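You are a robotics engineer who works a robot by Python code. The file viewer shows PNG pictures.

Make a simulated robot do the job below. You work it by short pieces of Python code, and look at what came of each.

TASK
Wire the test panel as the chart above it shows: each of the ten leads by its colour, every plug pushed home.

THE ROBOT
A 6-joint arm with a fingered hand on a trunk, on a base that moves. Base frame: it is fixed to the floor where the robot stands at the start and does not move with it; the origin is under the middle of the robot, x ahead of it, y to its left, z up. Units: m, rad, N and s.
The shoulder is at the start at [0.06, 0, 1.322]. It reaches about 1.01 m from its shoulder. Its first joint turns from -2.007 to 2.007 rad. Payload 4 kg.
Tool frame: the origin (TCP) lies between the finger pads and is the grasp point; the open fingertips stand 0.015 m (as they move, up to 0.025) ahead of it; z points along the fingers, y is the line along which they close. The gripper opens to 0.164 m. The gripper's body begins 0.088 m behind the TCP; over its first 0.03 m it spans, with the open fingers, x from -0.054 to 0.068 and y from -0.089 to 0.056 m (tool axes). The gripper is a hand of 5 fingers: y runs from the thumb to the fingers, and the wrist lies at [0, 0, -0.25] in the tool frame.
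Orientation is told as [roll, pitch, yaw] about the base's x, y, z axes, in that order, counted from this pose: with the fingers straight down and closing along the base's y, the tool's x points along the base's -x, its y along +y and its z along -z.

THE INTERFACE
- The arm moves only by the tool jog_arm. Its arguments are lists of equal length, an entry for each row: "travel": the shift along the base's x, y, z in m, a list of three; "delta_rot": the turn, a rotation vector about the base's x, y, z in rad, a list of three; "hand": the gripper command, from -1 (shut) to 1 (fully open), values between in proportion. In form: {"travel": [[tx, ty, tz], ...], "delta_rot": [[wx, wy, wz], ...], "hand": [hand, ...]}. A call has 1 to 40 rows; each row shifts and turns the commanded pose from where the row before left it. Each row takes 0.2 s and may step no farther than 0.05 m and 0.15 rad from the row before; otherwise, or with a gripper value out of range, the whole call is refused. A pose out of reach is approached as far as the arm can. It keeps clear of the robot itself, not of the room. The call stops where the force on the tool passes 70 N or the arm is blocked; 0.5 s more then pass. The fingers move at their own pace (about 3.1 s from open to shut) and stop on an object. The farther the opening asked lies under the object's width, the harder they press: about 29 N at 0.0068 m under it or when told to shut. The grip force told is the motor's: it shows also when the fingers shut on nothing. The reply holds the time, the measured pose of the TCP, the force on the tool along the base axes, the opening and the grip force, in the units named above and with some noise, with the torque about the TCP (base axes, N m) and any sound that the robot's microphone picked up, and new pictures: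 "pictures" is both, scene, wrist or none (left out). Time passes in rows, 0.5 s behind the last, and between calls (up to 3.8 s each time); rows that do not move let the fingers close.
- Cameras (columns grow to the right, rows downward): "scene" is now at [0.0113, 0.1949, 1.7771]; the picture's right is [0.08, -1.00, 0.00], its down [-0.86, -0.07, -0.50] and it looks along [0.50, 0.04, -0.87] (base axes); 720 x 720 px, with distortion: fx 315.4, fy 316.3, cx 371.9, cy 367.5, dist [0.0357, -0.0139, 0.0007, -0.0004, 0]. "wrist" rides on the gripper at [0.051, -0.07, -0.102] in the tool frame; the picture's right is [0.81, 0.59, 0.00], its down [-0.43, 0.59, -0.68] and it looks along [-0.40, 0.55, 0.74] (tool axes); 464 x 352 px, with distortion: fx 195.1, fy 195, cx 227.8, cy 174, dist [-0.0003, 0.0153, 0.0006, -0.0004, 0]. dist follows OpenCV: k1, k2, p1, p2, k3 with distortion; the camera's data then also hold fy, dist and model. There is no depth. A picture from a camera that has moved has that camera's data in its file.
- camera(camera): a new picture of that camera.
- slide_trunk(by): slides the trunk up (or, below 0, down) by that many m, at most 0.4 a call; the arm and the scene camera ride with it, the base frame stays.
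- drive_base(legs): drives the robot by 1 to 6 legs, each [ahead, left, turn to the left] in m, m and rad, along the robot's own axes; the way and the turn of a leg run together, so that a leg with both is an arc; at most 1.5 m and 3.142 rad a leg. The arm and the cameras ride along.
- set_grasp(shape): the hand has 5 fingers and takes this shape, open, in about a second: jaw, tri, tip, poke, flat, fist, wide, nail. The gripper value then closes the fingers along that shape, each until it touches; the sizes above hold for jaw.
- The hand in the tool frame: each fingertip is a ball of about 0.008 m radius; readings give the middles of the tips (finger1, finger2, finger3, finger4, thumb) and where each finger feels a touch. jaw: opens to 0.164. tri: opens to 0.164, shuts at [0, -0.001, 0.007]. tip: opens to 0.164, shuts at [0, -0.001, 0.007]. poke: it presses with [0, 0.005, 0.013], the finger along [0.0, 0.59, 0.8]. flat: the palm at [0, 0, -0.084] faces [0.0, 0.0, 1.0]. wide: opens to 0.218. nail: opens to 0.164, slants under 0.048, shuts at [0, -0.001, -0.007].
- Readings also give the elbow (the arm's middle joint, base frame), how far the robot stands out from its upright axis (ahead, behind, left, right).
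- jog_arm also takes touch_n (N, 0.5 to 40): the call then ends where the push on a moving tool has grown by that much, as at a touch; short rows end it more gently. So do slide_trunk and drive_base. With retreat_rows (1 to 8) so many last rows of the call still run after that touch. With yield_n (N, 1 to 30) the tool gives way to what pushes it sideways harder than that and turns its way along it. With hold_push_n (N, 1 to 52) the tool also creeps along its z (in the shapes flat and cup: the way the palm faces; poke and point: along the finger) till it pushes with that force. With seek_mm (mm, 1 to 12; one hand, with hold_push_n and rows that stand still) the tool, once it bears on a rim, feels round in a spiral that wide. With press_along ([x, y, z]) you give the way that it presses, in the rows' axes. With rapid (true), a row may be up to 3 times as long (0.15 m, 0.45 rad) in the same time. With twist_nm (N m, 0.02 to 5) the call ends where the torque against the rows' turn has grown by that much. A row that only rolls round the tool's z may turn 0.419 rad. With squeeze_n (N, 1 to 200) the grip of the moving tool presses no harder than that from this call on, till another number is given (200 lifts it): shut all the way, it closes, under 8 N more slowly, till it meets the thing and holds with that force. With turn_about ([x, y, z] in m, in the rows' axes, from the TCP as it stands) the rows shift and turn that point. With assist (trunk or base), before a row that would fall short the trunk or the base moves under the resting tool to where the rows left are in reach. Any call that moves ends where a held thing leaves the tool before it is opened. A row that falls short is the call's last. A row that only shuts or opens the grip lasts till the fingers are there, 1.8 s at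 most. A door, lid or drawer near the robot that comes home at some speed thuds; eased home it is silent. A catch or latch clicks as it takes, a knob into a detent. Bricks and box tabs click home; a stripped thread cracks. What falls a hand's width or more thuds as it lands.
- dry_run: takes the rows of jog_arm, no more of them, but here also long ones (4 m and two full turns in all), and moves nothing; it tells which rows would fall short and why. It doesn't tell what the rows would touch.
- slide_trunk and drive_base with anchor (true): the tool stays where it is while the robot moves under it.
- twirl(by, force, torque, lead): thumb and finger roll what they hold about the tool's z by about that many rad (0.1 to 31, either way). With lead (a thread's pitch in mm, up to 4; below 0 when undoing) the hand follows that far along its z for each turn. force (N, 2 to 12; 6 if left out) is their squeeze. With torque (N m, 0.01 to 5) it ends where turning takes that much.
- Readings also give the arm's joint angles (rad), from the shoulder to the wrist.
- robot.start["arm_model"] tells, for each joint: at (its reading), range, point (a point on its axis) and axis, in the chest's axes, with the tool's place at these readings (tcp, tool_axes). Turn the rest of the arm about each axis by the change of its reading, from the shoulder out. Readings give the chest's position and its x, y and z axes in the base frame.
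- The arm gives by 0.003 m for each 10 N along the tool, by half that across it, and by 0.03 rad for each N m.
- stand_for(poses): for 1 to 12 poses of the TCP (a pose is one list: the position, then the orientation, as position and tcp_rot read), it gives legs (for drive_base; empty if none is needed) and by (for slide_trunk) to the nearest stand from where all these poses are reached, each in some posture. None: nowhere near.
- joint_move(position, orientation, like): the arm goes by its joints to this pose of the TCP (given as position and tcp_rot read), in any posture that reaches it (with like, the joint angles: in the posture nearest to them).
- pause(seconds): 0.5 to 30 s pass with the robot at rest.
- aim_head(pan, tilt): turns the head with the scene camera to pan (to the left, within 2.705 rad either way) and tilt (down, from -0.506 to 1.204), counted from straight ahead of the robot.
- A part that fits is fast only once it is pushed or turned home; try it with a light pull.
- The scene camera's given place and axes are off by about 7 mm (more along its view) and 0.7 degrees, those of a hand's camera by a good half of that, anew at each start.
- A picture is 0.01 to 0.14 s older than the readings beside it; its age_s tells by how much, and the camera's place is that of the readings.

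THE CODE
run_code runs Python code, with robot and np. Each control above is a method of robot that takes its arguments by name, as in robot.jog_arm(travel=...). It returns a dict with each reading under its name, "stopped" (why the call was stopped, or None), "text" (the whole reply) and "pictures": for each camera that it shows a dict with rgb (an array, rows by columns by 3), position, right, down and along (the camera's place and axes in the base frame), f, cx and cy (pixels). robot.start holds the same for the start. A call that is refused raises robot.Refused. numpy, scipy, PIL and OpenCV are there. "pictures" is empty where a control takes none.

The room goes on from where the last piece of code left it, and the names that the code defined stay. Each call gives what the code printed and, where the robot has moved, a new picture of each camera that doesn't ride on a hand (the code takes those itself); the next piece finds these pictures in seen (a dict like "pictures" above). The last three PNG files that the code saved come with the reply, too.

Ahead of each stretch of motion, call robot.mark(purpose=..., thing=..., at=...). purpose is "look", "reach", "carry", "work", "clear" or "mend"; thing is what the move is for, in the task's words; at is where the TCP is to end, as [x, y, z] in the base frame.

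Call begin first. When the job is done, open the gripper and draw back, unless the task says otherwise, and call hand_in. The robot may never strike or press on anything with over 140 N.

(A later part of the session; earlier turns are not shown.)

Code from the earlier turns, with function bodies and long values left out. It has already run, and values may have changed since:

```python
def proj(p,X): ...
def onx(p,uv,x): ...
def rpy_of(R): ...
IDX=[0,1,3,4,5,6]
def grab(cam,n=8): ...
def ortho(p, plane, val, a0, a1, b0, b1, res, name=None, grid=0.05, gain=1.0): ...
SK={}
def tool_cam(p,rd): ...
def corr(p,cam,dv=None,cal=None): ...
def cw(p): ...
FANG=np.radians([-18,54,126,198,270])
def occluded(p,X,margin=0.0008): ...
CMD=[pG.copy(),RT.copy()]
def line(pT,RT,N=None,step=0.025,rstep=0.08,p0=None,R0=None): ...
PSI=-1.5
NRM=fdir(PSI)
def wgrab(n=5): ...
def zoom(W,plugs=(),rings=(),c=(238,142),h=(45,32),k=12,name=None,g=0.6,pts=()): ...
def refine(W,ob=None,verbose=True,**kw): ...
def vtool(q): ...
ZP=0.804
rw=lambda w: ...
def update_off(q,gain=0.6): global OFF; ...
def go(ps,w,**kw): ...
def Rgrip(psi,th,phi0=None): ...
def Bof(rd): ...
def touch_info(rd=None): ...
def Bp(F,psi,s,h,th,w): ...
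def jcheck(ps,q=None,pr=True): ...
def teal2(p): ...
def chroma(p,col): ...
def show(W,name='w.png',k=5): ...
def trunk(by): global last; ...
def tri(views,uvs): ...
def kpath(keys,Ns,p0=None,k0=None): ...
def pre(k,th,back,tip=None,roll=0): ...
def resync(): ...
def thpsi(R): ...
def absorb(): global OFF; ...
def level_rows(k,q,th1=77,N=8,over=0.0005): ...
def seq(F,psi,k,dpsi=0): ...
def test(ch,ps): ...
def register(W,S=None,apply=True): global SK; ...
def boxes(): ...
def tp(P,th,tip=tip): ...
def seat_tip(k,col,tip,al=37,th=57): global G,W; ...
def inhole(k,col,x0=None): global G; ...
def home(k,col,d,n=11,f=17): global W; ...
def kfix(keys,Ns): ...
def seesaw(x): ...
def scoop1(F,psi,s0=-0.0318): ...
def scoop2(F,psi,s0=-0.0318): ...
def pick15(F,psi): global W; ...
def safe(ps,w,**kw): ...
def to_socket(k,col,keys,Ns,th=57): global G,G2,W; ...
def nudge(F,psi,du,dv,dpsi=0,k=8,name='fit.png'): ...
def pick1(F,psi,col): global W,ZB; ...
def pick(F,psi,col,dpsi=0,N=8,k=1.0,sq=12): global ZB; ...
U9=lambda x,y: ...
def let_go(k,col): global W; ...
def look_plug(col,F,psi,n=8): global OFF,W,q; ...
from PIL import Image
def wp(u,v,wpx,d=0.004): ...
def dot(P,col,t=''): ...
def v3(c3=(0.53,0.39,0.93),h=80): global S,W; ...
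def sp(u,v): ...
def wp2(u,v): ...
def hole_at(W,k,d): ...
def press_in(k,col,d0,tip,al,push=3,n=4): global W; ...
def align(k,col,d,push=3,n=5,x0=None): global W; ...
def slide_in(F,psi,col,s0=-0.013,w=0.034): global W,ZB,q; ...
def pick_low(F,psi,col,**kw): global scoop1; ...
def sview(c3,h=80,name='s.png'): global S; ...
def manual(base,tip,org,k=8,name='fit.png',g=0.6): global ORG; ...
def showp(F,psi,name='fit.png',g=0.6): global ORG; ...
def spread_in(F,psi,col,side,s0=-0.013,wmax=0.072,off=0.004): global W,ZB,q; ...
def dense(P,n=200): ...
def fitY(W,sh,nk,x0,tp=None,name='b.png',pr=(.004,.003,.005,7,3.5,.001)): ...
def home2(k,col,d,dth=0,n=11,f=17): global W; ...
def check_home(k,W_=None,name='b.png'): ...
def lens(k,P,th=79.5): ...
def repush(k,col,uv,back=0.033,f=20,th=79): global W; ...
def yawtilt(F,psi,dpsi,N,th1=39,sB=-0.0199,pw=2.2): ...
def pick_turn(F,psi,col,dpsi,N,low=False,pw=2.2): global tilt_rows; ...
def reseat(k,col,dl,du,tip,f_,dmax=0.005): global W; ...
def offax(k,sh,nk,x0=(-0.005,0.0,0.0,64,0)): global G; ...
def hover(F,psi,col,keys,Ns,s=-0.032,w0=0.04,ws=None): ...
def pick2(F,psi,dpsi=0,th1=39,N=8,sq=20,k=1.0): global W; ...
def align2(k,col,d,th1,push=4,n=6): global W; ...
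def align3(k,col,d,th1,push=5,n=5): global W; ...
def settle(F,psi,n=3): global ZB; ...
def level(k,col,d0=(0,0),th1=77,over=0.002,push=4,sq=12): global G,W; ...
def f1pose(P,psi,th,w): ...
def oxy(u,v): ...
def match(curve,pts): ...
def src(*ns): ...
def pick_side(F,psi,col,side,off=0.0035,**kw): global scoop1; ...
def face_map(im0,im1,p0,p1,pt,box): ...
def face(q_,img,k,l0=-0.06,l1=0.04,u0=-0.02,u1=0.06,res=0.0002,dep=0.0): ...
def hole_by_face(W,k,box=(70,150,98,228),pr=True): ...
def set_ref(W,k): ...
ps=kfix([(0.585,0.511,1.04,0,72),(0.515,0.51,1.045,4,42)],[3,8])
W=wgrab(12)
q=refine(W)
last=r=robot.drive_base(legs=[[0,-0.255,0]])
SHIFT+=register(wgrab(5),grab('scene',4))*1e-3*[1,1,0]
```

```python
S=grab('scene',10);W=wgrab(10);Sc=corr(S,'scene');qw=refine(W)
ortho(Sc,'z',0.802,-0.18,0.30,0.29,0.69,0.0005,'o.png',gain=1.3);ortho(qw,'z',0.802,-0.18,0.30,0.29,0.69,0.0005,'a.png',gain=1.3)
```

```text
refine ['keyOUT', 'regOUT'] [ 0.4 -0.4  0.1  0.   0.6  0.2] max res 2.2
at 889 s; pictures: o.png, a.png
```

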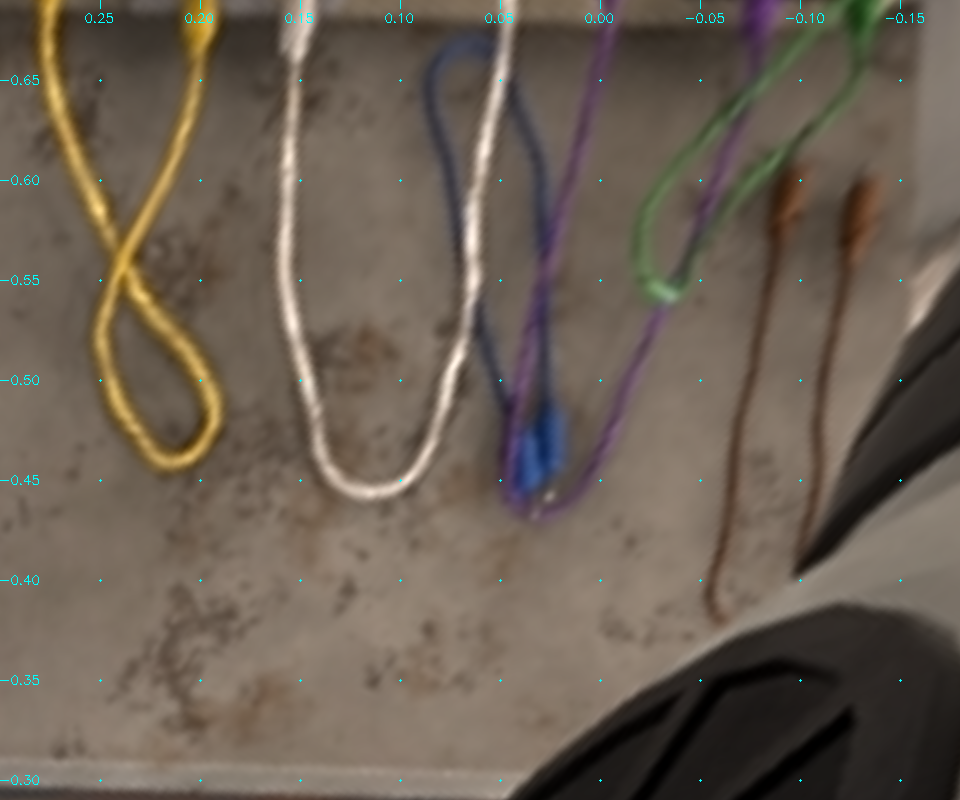

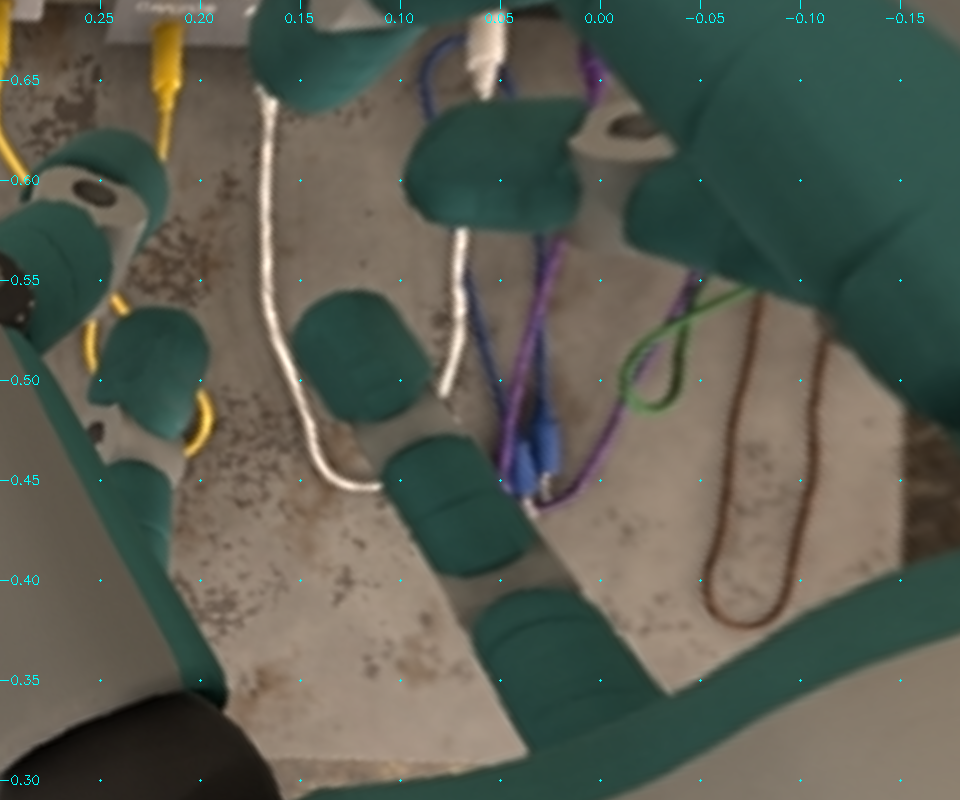

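```python
def oxy2(c,r_): return np.array([0.69-r_*0.0005,0.30-c*0.0005,0.802])
for a_,b_ in(((668,297),(655,409)),((640,250),(625,372))):
    P=tri([Sc,qw],[proj(Sc,oxy2(*a_)),proj(qw,oxy2(*b_))]);print(P.round(3),(proj(Sc,P)-proj(Sc,oxy2(*a_))).round(1))
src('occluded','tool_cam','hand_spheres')
```

```text
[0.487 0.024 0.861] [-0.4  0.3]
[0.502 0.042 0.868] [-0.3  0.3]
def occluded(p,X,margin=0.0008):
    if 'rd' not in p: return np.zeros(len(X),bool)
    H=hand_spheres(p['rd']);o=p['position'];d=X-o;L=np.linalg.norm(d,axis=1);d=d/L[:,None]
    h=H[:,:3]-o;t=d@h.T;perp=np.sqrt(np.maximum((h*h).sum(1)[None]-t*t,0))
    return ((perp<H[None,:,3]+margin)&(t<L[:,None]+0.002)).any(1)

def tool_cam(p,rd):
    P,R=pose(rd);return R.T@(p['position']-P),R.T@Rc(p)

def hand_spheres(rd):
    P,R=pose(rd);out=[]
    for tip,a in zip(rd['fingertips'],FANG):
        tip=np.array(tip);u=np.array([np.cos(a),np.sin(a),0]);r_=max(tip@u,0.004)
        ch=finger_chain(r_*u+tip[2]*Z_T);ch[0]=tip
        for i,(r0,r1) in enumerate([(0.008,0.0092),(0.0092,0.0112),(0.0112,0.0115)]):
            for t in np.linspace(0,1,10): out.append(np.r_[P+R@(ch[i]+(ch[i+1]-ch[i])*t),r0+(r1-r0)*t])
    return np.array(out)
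at 889 s; pictures: none, as the robot has not moved
```

```python
ct,Rct=tool_cam(cw(W),W['rd'])
def virt(p,R,w):
    q_=dict(cw(W));Rq=R@Rct;q_['position']=p+R@ct;q_['right'],q_['down'],q_['along']=Rq[:,0],Rq[:,1],Rq[:,2]
    rd=dict(W['rd']);rd['position']=list(p);rd['tcp_rot']=list(rpy_of(R));r_=rw(w);rd['fingertips']=[[r_*np.cos(a),r_*np.sin(a),0.007] for a in FANG];q_['rd']=rd;return q_
BP=np.array([(0.432,0.033,0.803),(0.45,0.045,0.803),(0.45,0.015,0.803),(0.48,0.045,0.803),(0.49,0.025,0.803),(0.52,0.04,0.803)])
for p,ps_,th in(((0.39,0.0,0.87),-10,15),((0.39,0.03,0.87),-20,15),((0.40,-0.02,0.86),-10,12),((0.385,0.05,0.88),-30,15),((0.41,-0.04,0.855),-10,10),((0.38,0.02,0.86),-20,20)):
    R=Rgrip(ps_,th);q_=virt(np.array(p),R,0.02);print(p,proj(q_,BP).round().tolist(),occluded(q_,BP).astype(int),q_['position'].round(3))
```

```text
(0.39, 0.0, 0.87) [[201.0, 75.0], [195.0, 43.0], [230.0, 63.0], [210.0, -3.0], [241.0, -3.0], [242.0, -79.0]] [0 0 0 0 0 0] [0.439 0.043 0.986]
(0.39, 0.03, 0.87) [[225.0, 88.0], [217.0, 61.0], [251.0, 72.0], [226.0, 15.0], [255.0, 8.0], [249.0, -61.0]] [0 0 0 0 0 0] [0.446 0.064 0.986]
(0.4, -0.02, 0.86) [[175.0, 73.0], [165.0, 38.0], [205.0, 60.0], [178.0, -15.0], [214.0, -15.0], [210.0, -109.0]] [0 0 0 0 0 0] [0.455 0.022 0.974]
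(0.385, 0.05, 0.88) [[238.0, 82.0], [227.0, 58.0], [260.0, 61.0], [230.0, 12.0], [257.0, -1.0], [243.0, -66.0]] [0 0 0 0 0 0] [0.446 0.074 0.996]
(0.41, -0.04, 0.855) [[143.0, 72.0], [130.0, 36.0], [175.0, 59.0], [139.0, -23.0], [179.0, -22.0], [165.0, -133.0]] [0 0 0 0 0 0] [0.469 0.001 0.967]
(0.38, 0.02, 0.86) [[214.0, 79.0], [204.0, 49.0], [241.0, 61.0], [213.0, -1.0], [243.0, -7.0], [234.0, -83.0]] [0 0 0 0 0 0] [0.426 0.057 0.979]
at 889 s; pictures: none, as the robot has not moved
```

```python
ps=kfix([(0.445,0.15,0.965,-8,28),(0.40,0.035,0.875,-20,18)],[7,7]);ws=list(np.linspace(0.04,0.012,len(ps)))
if safe(ps,ws):
    robot.mark(purpose='reach',thing='brown lead',at=[0.50,-0.072,0.825])
    r=go(ps,ws,squeeze_n=10);print(r['position'],r['contact_force'],r['stopped'],r['joint angles']);touch_info();W=wgrab(10);q=cw(W)
    ortho(q,'z',ZP,-0.02,0.09,0.41,0.53,0.00013,'a.png',grid=0.01,gain=1.5);ortho(q,'z',0.801,-0.17,0.17,0.33,0.62,0.0004,'o.png',gain=1.4);Wb=W
```

```text
clearance mm {} of 14
rows 14 max joint step 0.05 ik err 0.0000 q end [0.86 0.14 2.03 0.23 0.71 1.22] j5 min 0.69 j6 1.0 1.22
   cmd-meas mm [ 0.7  1.4 -1. ] rot mrad [-1.  9.  3.]
[0.3993, 0.0336, 0.876] [0.5, 0.2, 0.1] None [0.871, 0.141, 0.0, 2.025, 0.25, 0.709, 1.199]
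T [-11.   -7.9   7.7] [-10.1   7.5   6.7] r [14.6 14.2 13.5 12.6 13.6] g 0.1
at 893 s; pictures: scene, a.png, o.png
```

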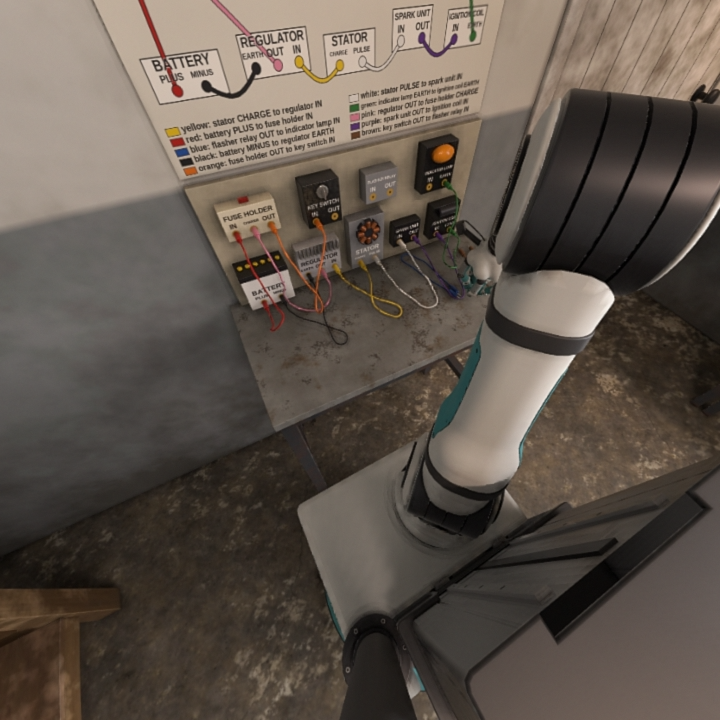

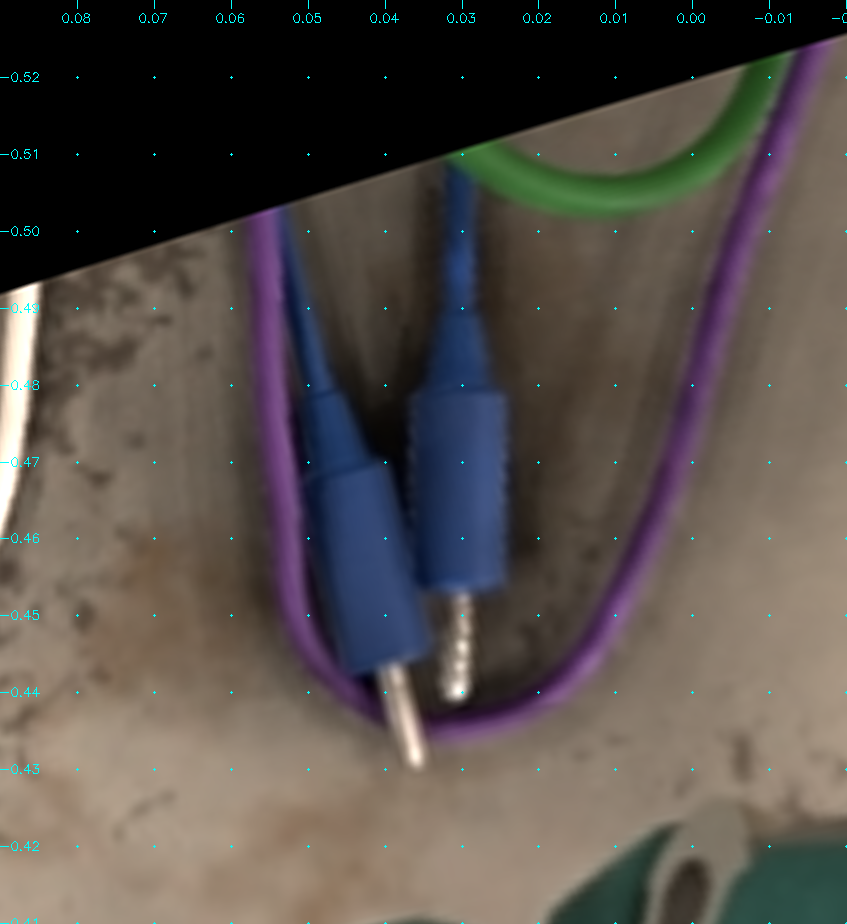

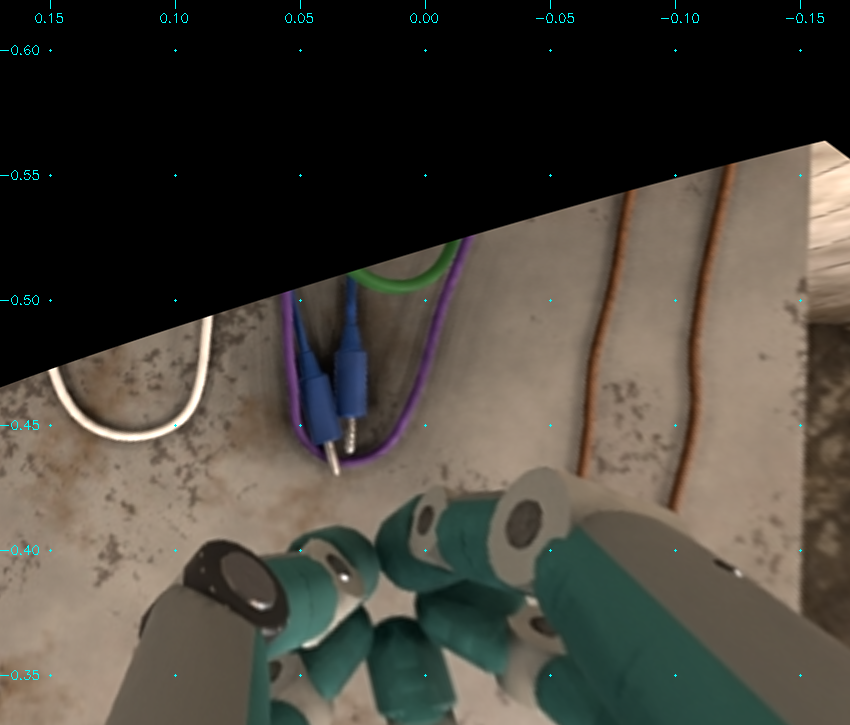

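```python
update_off(q,1.0);absorb()
C=np.array([0.485,-0.0695,ZP]);pc=-10.
ph,Rh=Bp(C,pc,0,0.012,10,0.003);ps=kfix([(0.43,-0.04,0.853,-14,14),(*ph,pc,10)],[4,4]);ws=[0.003]*len(ps)
if safe(ps,ws):
    robot.mark(purpose='reach',thing='brown lead',at=ph.tolist())
    r=go(ps,ws,squeeze_n=10);print(r['position'],r['contact_force'],r['stopped']);touch_info();W=wgrab(5);q=cw(W);update_off(q,1.0);absorb()
    ortho(q,'z',0.8005,-0.15,0.0,0.42,0.60,0.0002,'a.png',grid=0.02,gain=1.3);P,R=vtool(q);print(P+R@Bof(W['rd']))
```

```text
vis-cmd [-0.1 -0.2  1.5] OFF [-0.1 -0.2  1.5]
clearance mm {'table': (np.float64(14.2), 7)} of 8
rows 8 max joint step 0.11 ik err 0.0000 q end [0.84 0.63 1.41 0.13 0.96 1.15] j5 min 0.72 j6 1.11 1.2
   cmd-meas mm [-1.3  1.2 -1.1] rot mrad [-2.  5.  7.]
[0.4923, -0.0718, 0.8295] [1.0, -0.1, 0.2] None
T [-7.4 -6.1 10.9] [-6.7  4.5 10.9] r [11.2  8.5  9.6  8.1  7.8] g 9.6
vis-cmd [ 0.2 -0.5 -1.2] OFF [ 0.2 -0.5 -1.2]
[ 0.4862 -0.0709  0.8152]
at 896 s; pictures: scene, a.png
```

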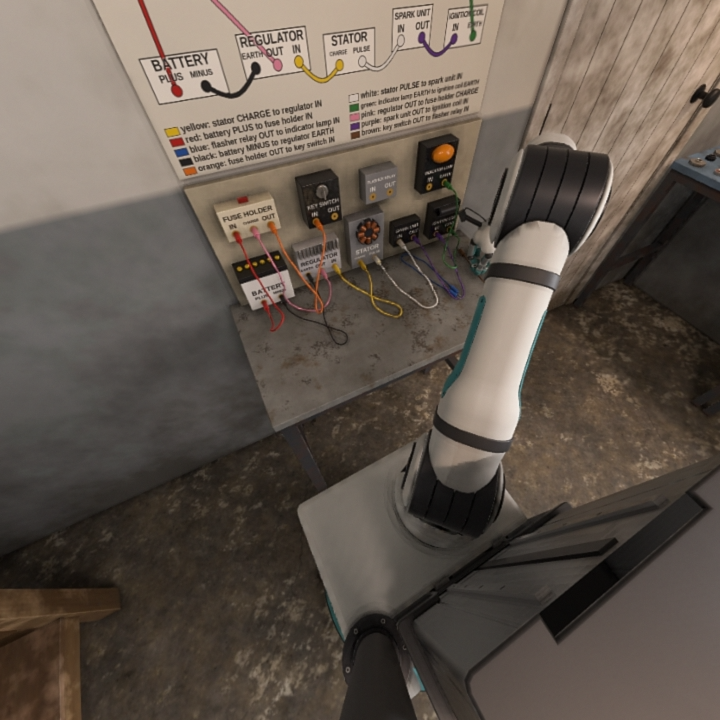

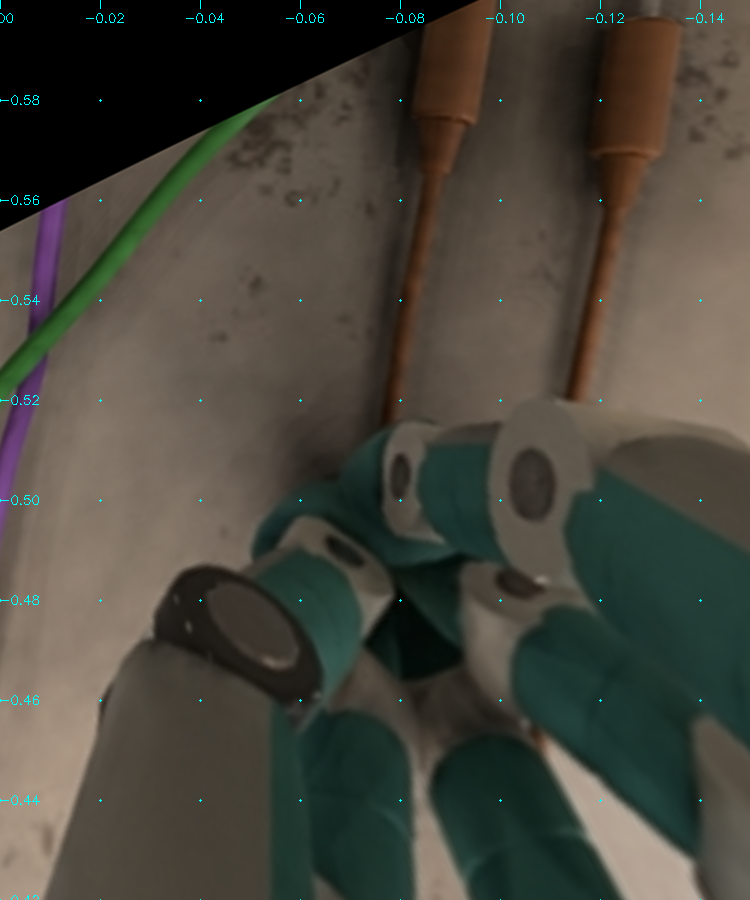

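```python
p0,R0=CMD[0].copy(),CMD[1].copy();p1=p0+np.array([0,0,-0.0062])
robot.mark(purpose='work',thing='brown lead',at=(p1+[-0.112,0.006,0]).tolist())
r=go([(p0+(p1-p0)*t,R0) for t in(0.6,1)],0.003);print(r['position'],r['contact_force'])
ps=[(p1,R0)]*3+line(p1+[-0.112,0.006,0],Rgrip(-5,10),N=8)
r=go(ps,0.003,hold_push_n=3,press_along=[0,0,-1]);print(r['position'],r['contact_force'],r['stopped']);touch_info();resync()
W=wgrab(5);q=cw(W);ortho(q,'z',ZP,-0.16,0.02,0.31,0.52,0.00025,'a.png',grid=0.02,gain=1.3)
```

```text
cmd-meas mm [ 0.6  1.7 -0.3] rot mrad [-2.  4.  7.]
[0.4906, -0.0728, 0.8213] [-1.3, -0.8, -0.2]
   cmd-meas mm [0. 0. 0.] rot mrad [-2.  6.  4.]
[0.3801, -0.0655, 0.8208] [1.6, 2.1, 2.6] None
T [-6.2 -5.1 11.2] [-6.7  4.8 11.7] r [11.   8.   8.   8.3  8.2] g 10.2
at 900 s; pictures: scene, a.png
```

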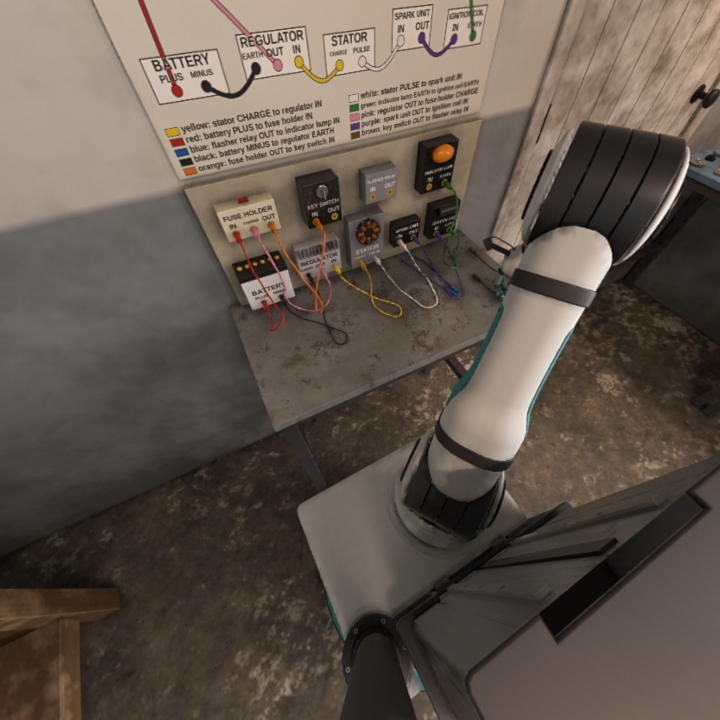

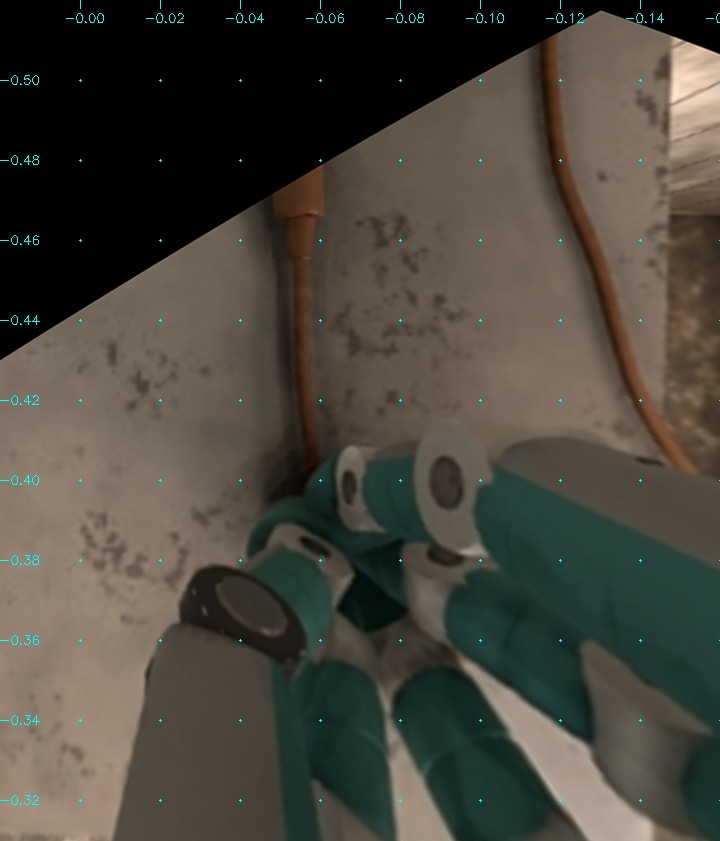

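```python
F=np.array([0.491,-0.0555,ZP]);psi=1.;p=CMD[0]
F,psi=hover(F,psi,'brown',[(p[0]+0.004,p[1],p[2]+0.013,-5,9)],[2,7],ws=[0.003,0.008,0.018,0.028,0.032]);show(W)
```

```text
clearance mm {'table': (np.float64(10.4), 0)} of 9
rows 9 max joint step 0.05 ik err 0.0000 q end [0.82 0.62 1.41 0.07 1.06 1.01] j5 min 0.88 j6 0.89 1.01
   cmd-meas mm [-0.6  0.9 -1.1] rot mrad [-2.  4.  2.]
[0.4781, -0.0566, 0.8399] None [-0.3, 0.3, -0.1] 0.0238 0.007
vis-cmd [0.4 0.9 0.6] OFF [0.4 0.9 0.6]
plug brown [ 0.4965 -0.0466  0.804 ] 6.1 sd [0.0001 0.0001 0.3652] (0.26, np.float64(0.13))
at 902 s; pictures: scene, fit.png, w.png
```

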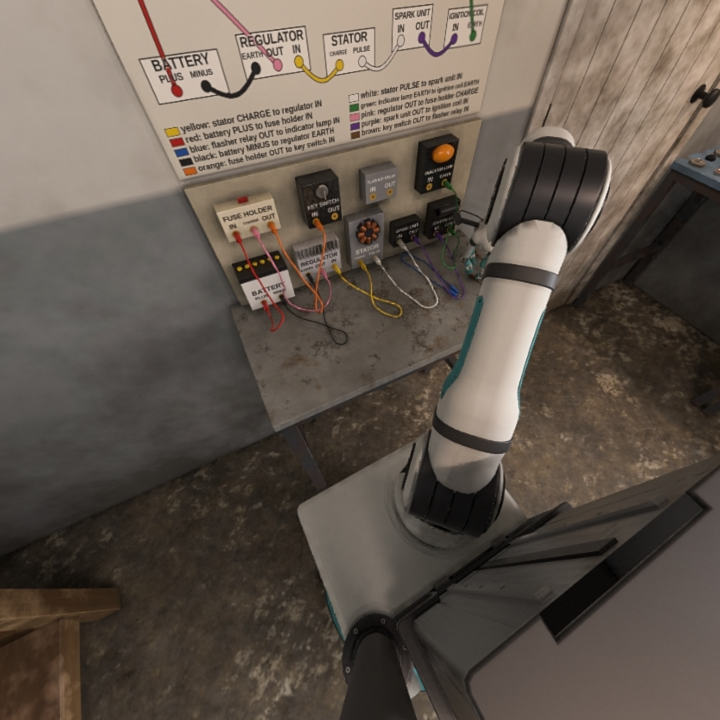

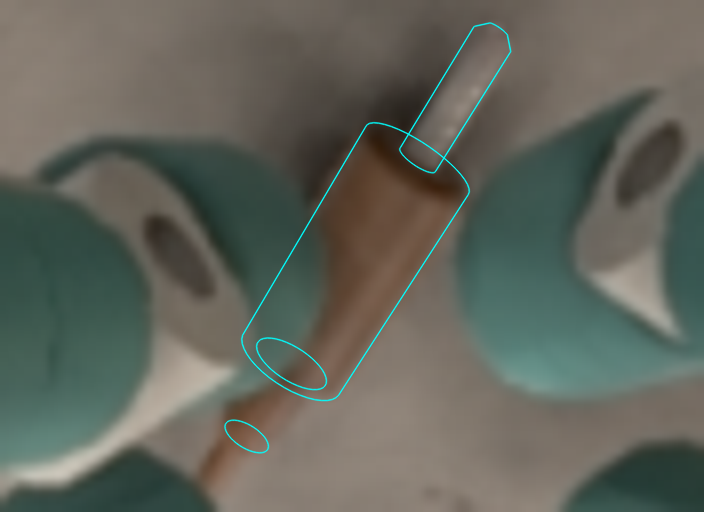

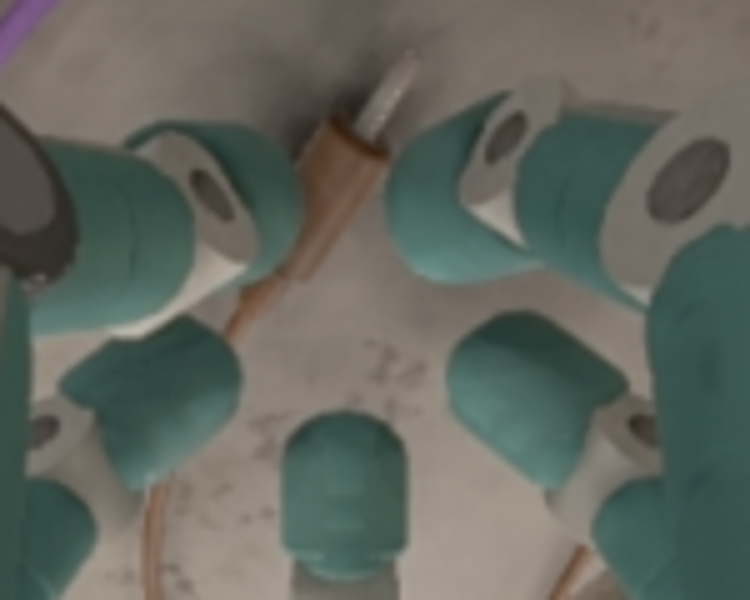

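```python
col='brown';print(pick(F,psi,col,dpsi=0,N=8))
```

```text
cmd-meas mm [ 0.7 -0.2 -0. ] rot mrad [-3.  1.  1.]
[0.4824, -0.0479, 0.8166] [0.2, -0.2, 3.2] 3.34
T [-18.8 -13.8   6.1] [-19.1  14.2   6.2] r [24.2 23.2 23.3 23.7 24.1] g 0.1 | o1 [-1.6  0.2  9. ] | o3 [-2.2  5.2  9.2] | o4 [-1.1 -6.   9.5]
   cmd-meas mm [ 1.5  2.7 -1. ] rot mrad [-4. -0.  0.]
[0.4885, -0.05, 0.8187] [-0.2, 0.0, 0.0] 0.0279
T [-14.6 -11.8   5. ] [-14.3  12.    5.2] r [17.4 16.  18.7 18.7 17.6] g 4.5 | o1 [-2.9 -0.9  5. ] | o3 [3.8 5.9 0.2] | o4 [ 3.  -7.7 -0.7]
clearance mm {'table': (np.float64(0.5), 7)} of 8
rows 8 max joint step 0.13 ik err 0.0000 q end [1.01 0.53 1.75 0.94 0.77 0.1 ] j5 min 0.77 j6 0.1 0.84
   cmd-meas mm [ 1.9  1.6 -0.3] rot mrad [-3.  2.  3.]
[0.4817, -0.0496, 0.8234] [0.4, -0.5, 0.2] 0.0268 None
T [-11.9 -11.5   3.4] [-11.8  11.4   3.8] r [17.  12.6 16.6 16.4 14.9] g 6.9 | o1 [-3.7  2.1  8.7] | o2 [-2.1  6.2  5.1] | o3 [2.7 6.5 0.2] | o4 [ 2.3 -6.6  0.3]
   cmd-meas mm [ 2.  -0.   0.7] rot mrad [-4.  0.  3.]
[0.4816, -0.048, 0.8227] [-0.3, 0.5, 0.1] 0.0256
T [-10.5 -10.5   2.5] [-10.1  10.3   3.1] r [15.8  9.6 14.8 14.4 11.9] g 11.8 | o1 [-2.4 -1.2  8.5] | o2 [-0.9  3.7  3.9] | o3 [1.2 5.  0. ] | o4 [ 1.8 -3.8 -1.4] | o5 [-2.9 -4.1  2.4]
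True
at 909 s; pictures: scene, w.png
```

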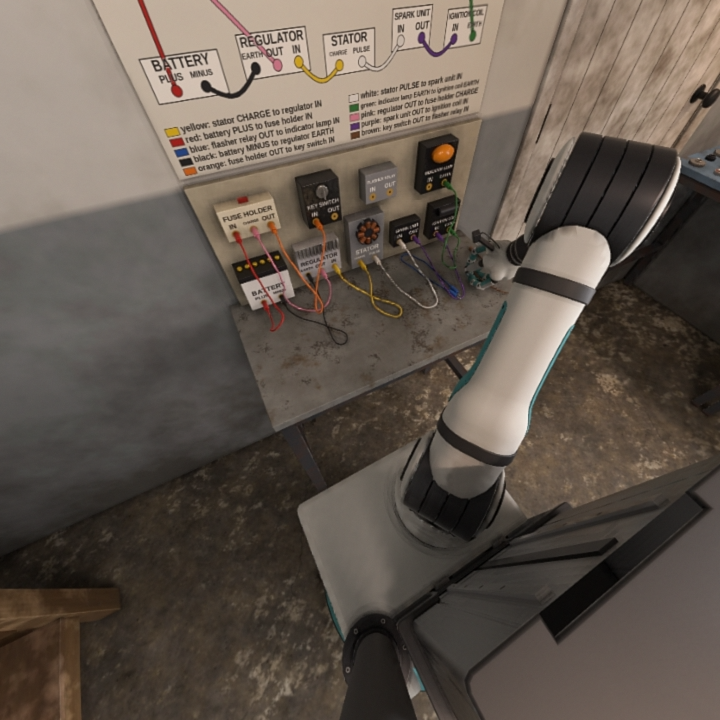

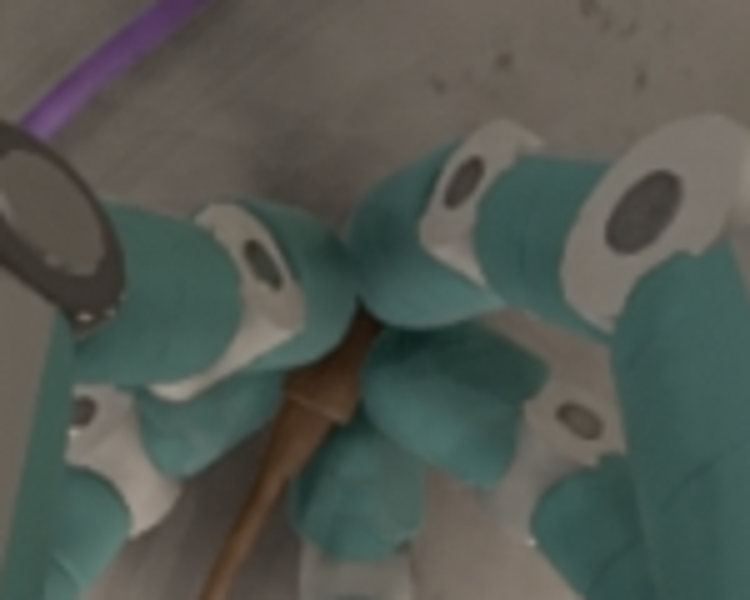

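```python
resync()
keys=[(0.468,-0.06,0.93,3,39),(0.475,-0.075,1.13,-2,39),(0.485,-0.03,1.29,-3,36),(0.495,0.165,1.305,-3,30)];Ns=[5,7,7,10]
ps=kfix(keys,Ns);print(np.array([x[0] for x in ps]).round(3)[::2]);print(safe(ps,0.012));J=jcheck(ps,pr=False);print(J[::4].round(2))
qq=np.array(last['joint angles']);qq[IDX]=J[-1,:6]
k='keyOUT';pe,Re=pre(k,57,0.015)
ps2=kpath([(0.492,0.165,1.26,-3,28),(0.41,0.172,1.17,-3,16),(0.40,0.185,1.09,0,20),(0.49,0.25,1.02,3,42),(*pe,PSI,57)],[3,6,5,6,6],p0=ps[-1][0],k0=(-3,30));jcheck(ps2,q=qq);
```

```text
[[ 0.481 -0.049  0.829]
 [ 0.474 -0.053  0.87 ]
 [ 0.468 -0.06   0.93 ]
 [ 0.466 -0.066  0.99 ]
 [ 0.469 -0.071  1.047]
 [ 0.473 -0.074  1.102]
 [ 0.477 -0.075  1.158]
 [ 0.48  -0.071  1.21 ]
 [ 0.483 -0.057  1.256]
 [ 0.485 -0.03   1.29 ]
 [ 0.488  0.013  1.308]
 [ 0.49   0.064  1.314]
 [ 0.493  0.113  1.312]
 [ 0.494  0.15   1.308]
 [ 0.495  0.165  1.305]]
clearance mm {'table': (np.float64(8.2), 0)} of 29
rows 29 max joint step 0.10 ik err 0.0324 q end [ 0.58 -0.05  1.25  0.25  1.41  1.39] j5 min 0.78 j6 0.12 1.39
False
[[ 1.01  0.51  1.75  0.92  0.78  0.12  0.    0.02]
 [ 1.04  0.37  1.69  0.79  0.9   0.34  0.    0.07]
 [ 1.04  0.29  1.51  0.67  1.06  0.6   0.    0.06]
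 [ 1.02  0.3   1.21  0.58  1.26  0.83  0.    0.09]
 [ 0.98  0.31  0.96  0.51  1.41  1.01  0.02  0.03]
 [ 0.87  0.17  1.03  0.43  1.41  1.14  0.03  0.04]
 [ 0.69  0.02  1.18  0.32  1.41  1.3   0.03  0.05]
 [ 0.58 -0.05  1.25  0.25  1.41  1.39  0.02  0.01]]
[[ 0.58 -0.04  1.25  0.25  1.41  1.39  0.02  0.01]
 [ 0.58 -0.04  1.28  0.25  1.41  1.38  0.01  0.02]
 [ 0.58 -0.04  1.32  0.24  1.41  1.38  0.01  0.04]
 [ 0.58 -0.06  1.37  0.23  1.41  1.37  0.01  0.05]
 [ 0.59 -0.08  1.43  0.21  1.41  1.36  0.01  0.06]
 [ 0.59 -0.11  1.49  0.19  1.41  1.36  0.01  0.06]
 [ 0.6  -0.14  1.55  0.17  1.41  1.35  0.01  0.06]
 [ 0.61 -0.17  1.6   0.16  1.41  1.33  0.01  0.06]
 [ 0.62 -0.19  1.65  0.15  1.41  1.32  0.01  0.05]
 [ 0.63 -0.21  1.69  0.15  1.41  1.3   0.01  0.04]
 [ 0.64 -0.21  1.73  0.15  1.41  1.27  0.    0.04]
 [ 0.65 -0.23  1.79  0.17  1.36  1.25  0.    0.06]
 [ 0.65 -0.25  1.85  0.19  1.29  1.22  0.    0.06]
 [ 0.65 -0.27  1.92  0.22  1.22  1.19  0.    0.07]
 [ 0.64 -0.29  1.98  0.26  1.14  1.16  0.    0.08]
 [ 0.62 -0.31  2.04  0.31  1.06  1.13  0.    0.09]
 [ 0.6  -0.31  2.09  0.37  0.97  1.09  0.    0.09]
 [ 0.57 -0.31  2.14  0.44  0.87  1.05  0.    0.1 ]
 [ 0.54 -0.31  2.2   0.52  0.76  1.    0.    0.11]
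 [ 0.49 -0.3   2.23  0.61  0.64  0.95  0.    0.11]
 [ 0.44 -0.27  2.26  0.72  0.53  0.88  0.    0.12]
 [ 0.39 -0.22  2.27  0.86  0.42  0.79  0.    0.14]
 [ 0.35 -0.18  2.26  1.04  0.32  0.65  0.    0.18]
 [ 0.31 -0.14  2.26  1.25  0.26  0.47  0.    0.21]
 [ 0.28 -0.1   2.25  1.44  0.22  0.3   0.    0.2 ]
 [ 0.27 -0.09  2.25  1.53  0.21  0.22  0.    0.08]]
at 909 s; pictures: none, as the robot has not moved
```

```python
keys=[(0.468,-0.06,0.93,3,40),(0.475,-0.075,1.13,-2,44),(0.485,-0.03,1.285,-5,50),(0.495,0.165,1.30,-5,46)];Ns=[5,7,7,10]
ps=kfix(keys,Ns);print(safe(ps,0.012));J=jcheck(ps,pr=False);print(J[::4].round(2))
qq=np.array(last['joint angles']);qq[IDX]=J[-1,:6]
ps2=kpath([(0.492,0.165,1.26,-5,39),(0.415,0.17,1.175,-5,24),(0.415,0.18,1.09,-2,21),(0.505,0.245,1.02,4,40),(*pe,PSI,57)],[3,6,5,6,6],p0=ps[-1][0],k0=(-5,46));jcheck(ps2,q=qq);
```

```text
clearance mm {'table': (np.float64(8.2), 0)} of 29
rows 29 max joint step 0.06 ik err 0.0000 q end [ 0.65 -0.18  1.45  0.43  1.18  1.3 ] j5 min 0.78 j6 0.12 1.3
True
[[ 1.01  0.51  1.75  0.93  0.78  0.12  0.    0.02]
 [ 1.04  0.37  1.7   0.82  0.9   0.32  0.    0.06]
 [ 1.05  0.28  1.53  0.73  1.05  0.55  0.    0.05]
 [ 1.05  0.26  1.31  0.7   1.18  0.73  0.    0.06]
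 [ 1.04  0.23  1.14  0.7   1.27  0.89  0.    0.04]
 [ 0.95  0.09  1.19  0.65  1.27  1.02  0.    0.05]
 [ 0.77 -0.1   1.37  0.52  1.21  1.19  0.    0.05]
 [ 0.65 -0.18  1.45  0.43  1.18  1.3   0.    0.01]]
[[ 0.65 -0.17  1.45  0.41  1.19  1.3   0.    0.01]
 [ 0.63 -0.16  1.46  0.38  1.2   1.32  0.    0.03]
 [ 0.62 -0.15  1.48  0.35  1.23  1.33  0.    0.04]
 [ 0.62 -0.15  1.5   0.32  1.25  1.33  0.    0.03]
 [ 0.62 -0.16  1.53  0.29  1.28  1.34  0.    0.03]
 [ 0.63 -0.18  1.57  0.27  1.3   1.33  0.    0.04]
 [ 0.64 -0.2   1.61  0.26  1.32  1.32  0.    0.04]
 [ 0.65 -0.22  1.65  0.24  1.33  1.31  0.    0.04]
 [ 0.66 -0.24  1.69  0.23  1.34  1.3   0.    0.04]
 [ 0.66 -0.25  1.73  0.21  1.33  1.29  0.    0.04]
 [ 0.66 -0.25  1.77  0.21  1.31  1.28  0.    0.04]
 [ 0.66 -0.25  1.81  0.2   1.29  1.27  0.    0.04]
 [ 0.64 -0.25  1.85  0.2   1.24  1.26  0.    0.04]
 [ 0.63 -0.25  1.89  0.22  1.19  1.24  0.    0.05]
 [ 0.61 -0.25  1.94  0.24  1.13  1.21  0.    0.06]
 [ 0.6  -0.25  1.99  0.28  1.05  1.18  0.    0.07]
 [ 0.57 -0.26  2.04  0.33  0.97  1.14  0.    0.08]
 [ 0.55 -0.25  2.08  0.4   0.88  1.09  0.    0.09]
 [ 0.52 -0.25  2.13  0.47  0.78  1.04  0.    0.1 ]
 [ 0.48 -0.24  2.16  0.57  0.67  0.98  0.    0.11]
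 [ 0.44 -0.21  2.2   0.68  0.56  0.91  0.    0.11]
 [ 0.39 -0.19  2.22  0.81  0.44  0.82  0.    0.14]
 [ 0.35 -0.16  2.24  0.99  0.34  0.69  0.    0.18]
 [ 0.31 -0.12  2.24  1.21  0.27  0.5   0.    0.22]
 [ 0.28 -0.1   2.25  1.43  0.22  0.31  0.    0.22]
 [ 0.27 -0.09  2.25  1.53  0.21  0.22  0.    0.1 ]]
at 909 s; pictures: none, as the robot has not moved
```

```python
robot.mark(purpose='carry',thing='brown lead',at=ps[-1][0].tolist())
r=go(ps,0.0);print(r['position'],r['contact_force'],r['stopped']);touch_info();v3((0.46,0.17,0.92),h=110)
```

```text
cmd-meas mm [-0.9  2.6 -0.9] rot mrad [ 2.  9. -1.]
[0.4959, 0.1624, 1.3009] [0.0, -0.2, -0.5] None
T [-10.5 -10.5   2.5] [-12.   10.7   2.9] r [15.8 10.8 14.8 16.1 11.9] g 11.3 | o1 [-2.  -0.8  8.9] | o2 [-2.   4.1  5.2] | o3 [ 1.   4.6 -0.4] | o4 [ 1.8 -3.7 -0.4] | o5 [-3.1 -4.7  1.9]
at 916 s; pictures: scene, s.png, w.png
```

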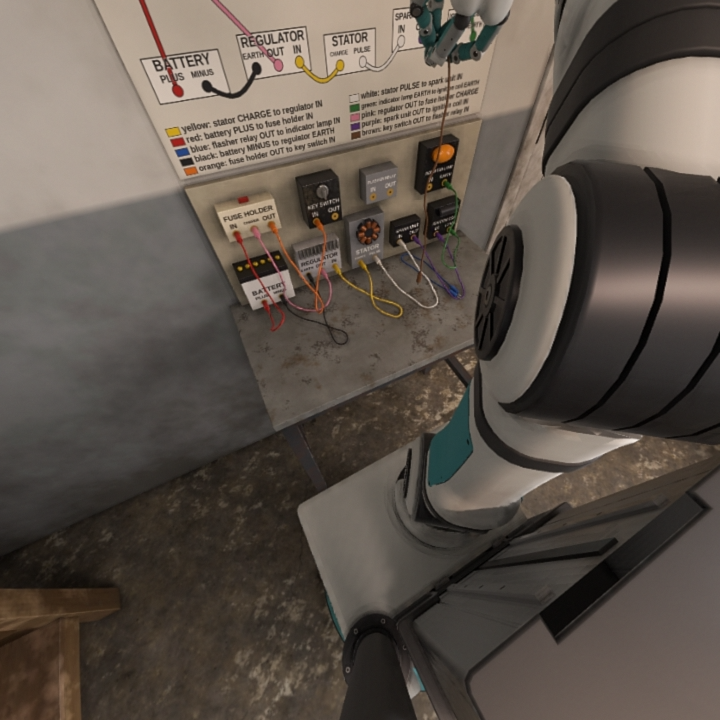

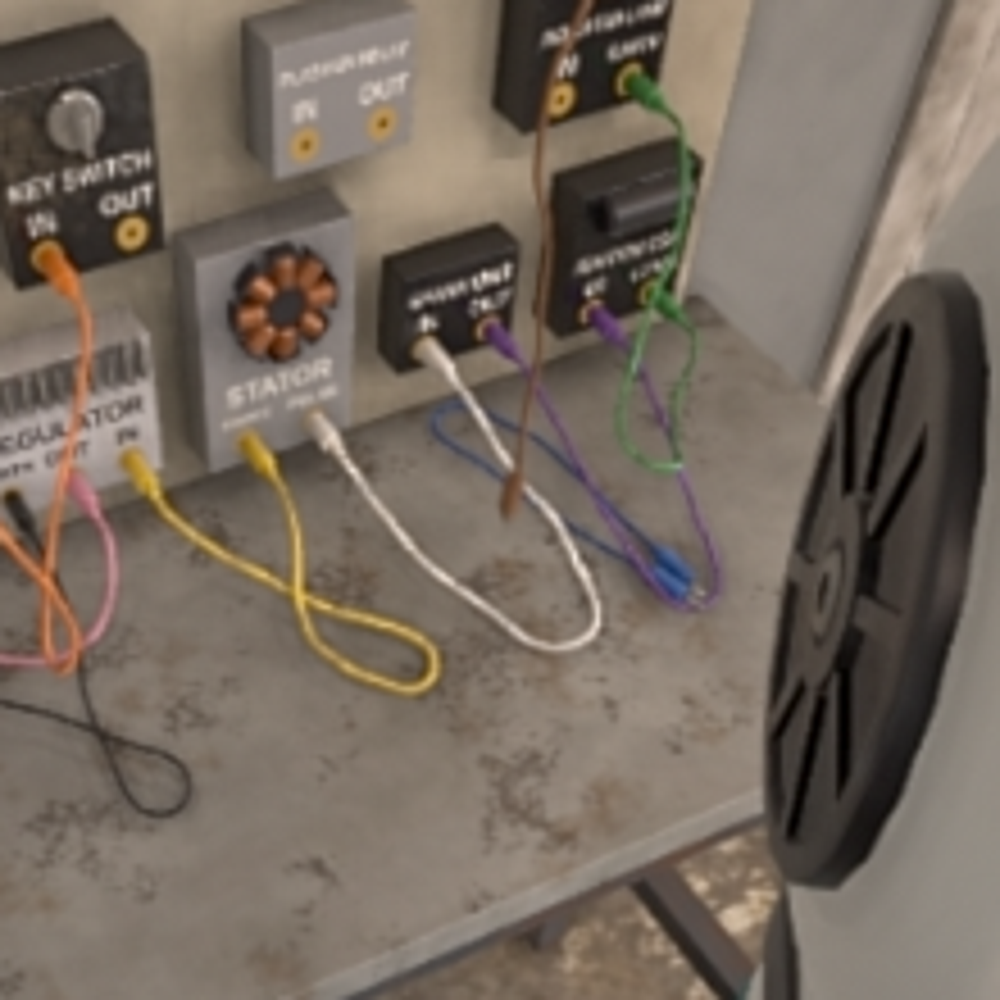

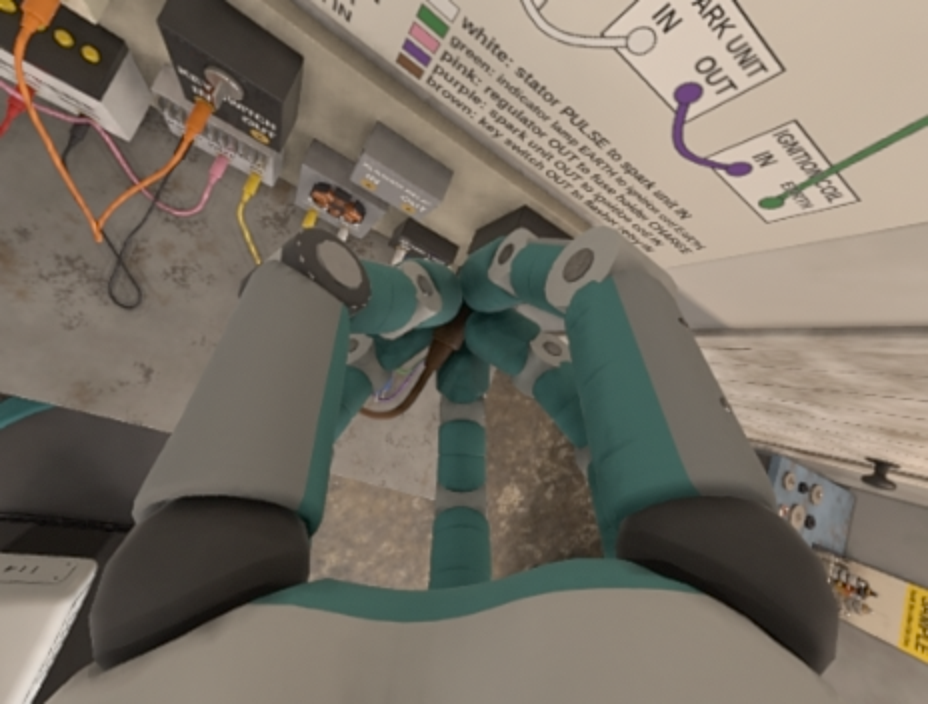

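```python
Sc=corr(S,'scene');c=proj(S,np.array((0.46,0.17,0.92)));o_=np.array([int(c[0]-110),int(c[1]-110)])
for u in((507,517),(517,475)):
    uv=o_+np.array(u)*0.22-0.39
    for x in(0.43,0.445,0.46): print(u,onx(Sc,uv,x).round(3))
```

```text
(507, 517) [0.43  0.191 0.937]
(507, 517) [0.445 0.179 0.921]
(507, 517) [0.46  0.167 0.905]
(517, 475) [0.43  0.189 0.961]
(517, 475) [0.445 0.177 0.946]
(517, 475) [0.46  0.165 0.931]
at 916 s; pictures: none, as the robot has not moved
```

```python
W=wgrab(8);qw=cw(W);S=grab('scene',8);Sc=corr(S,'scene')
im_=Image.fromarray(np.clip(255*(W['rgbf']/255)**0.6,0,255).astype(np.uint8)[150:230,150:250]).resize((900,720),Image.BICUBIC)
from PIL import ImageDraw
D=ImageDraw.Draw(im_)
for (x,y),cc in(((0.445,0.179),'red'),((0.46,0.167),'lime'),((0.475,0.155),'cyan'),((0.49,0.143),'magenta')):
    pts=(proj(qw,np.array([(x,y,z) for z in np.linspace(1.27,0.9,20)]))-[150,150]+.5)*9;D.line([tuple(p) for p in pts],fill=cc,width=1)
im_.save('a.png')
im_=Image.fromarray(np.clip(255*(S['rgbf']/255)**0.7,0,255).astype(np.uint8)[20:300,390:500]).resize((440,1120),Image.BICUBIC);D=ImageDraw.Draw(im_)
for (x,y),cc in(((0.445,0.179),'red'),((0.49,0.143),'magenta')):
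    for z in(1.3,1.25,1.2,1.1,1.0,0.9):
        p=(proj(Sc,np.array((x,y,z)))-[390,20]+.5)*4;D.ellipse([p[0]-2,p[1]-2,p[0]+2,p[1]+2],fill=cc)
im_.save('b.png')
```

```text
at 919 s; pictures: a.png, b.png
```

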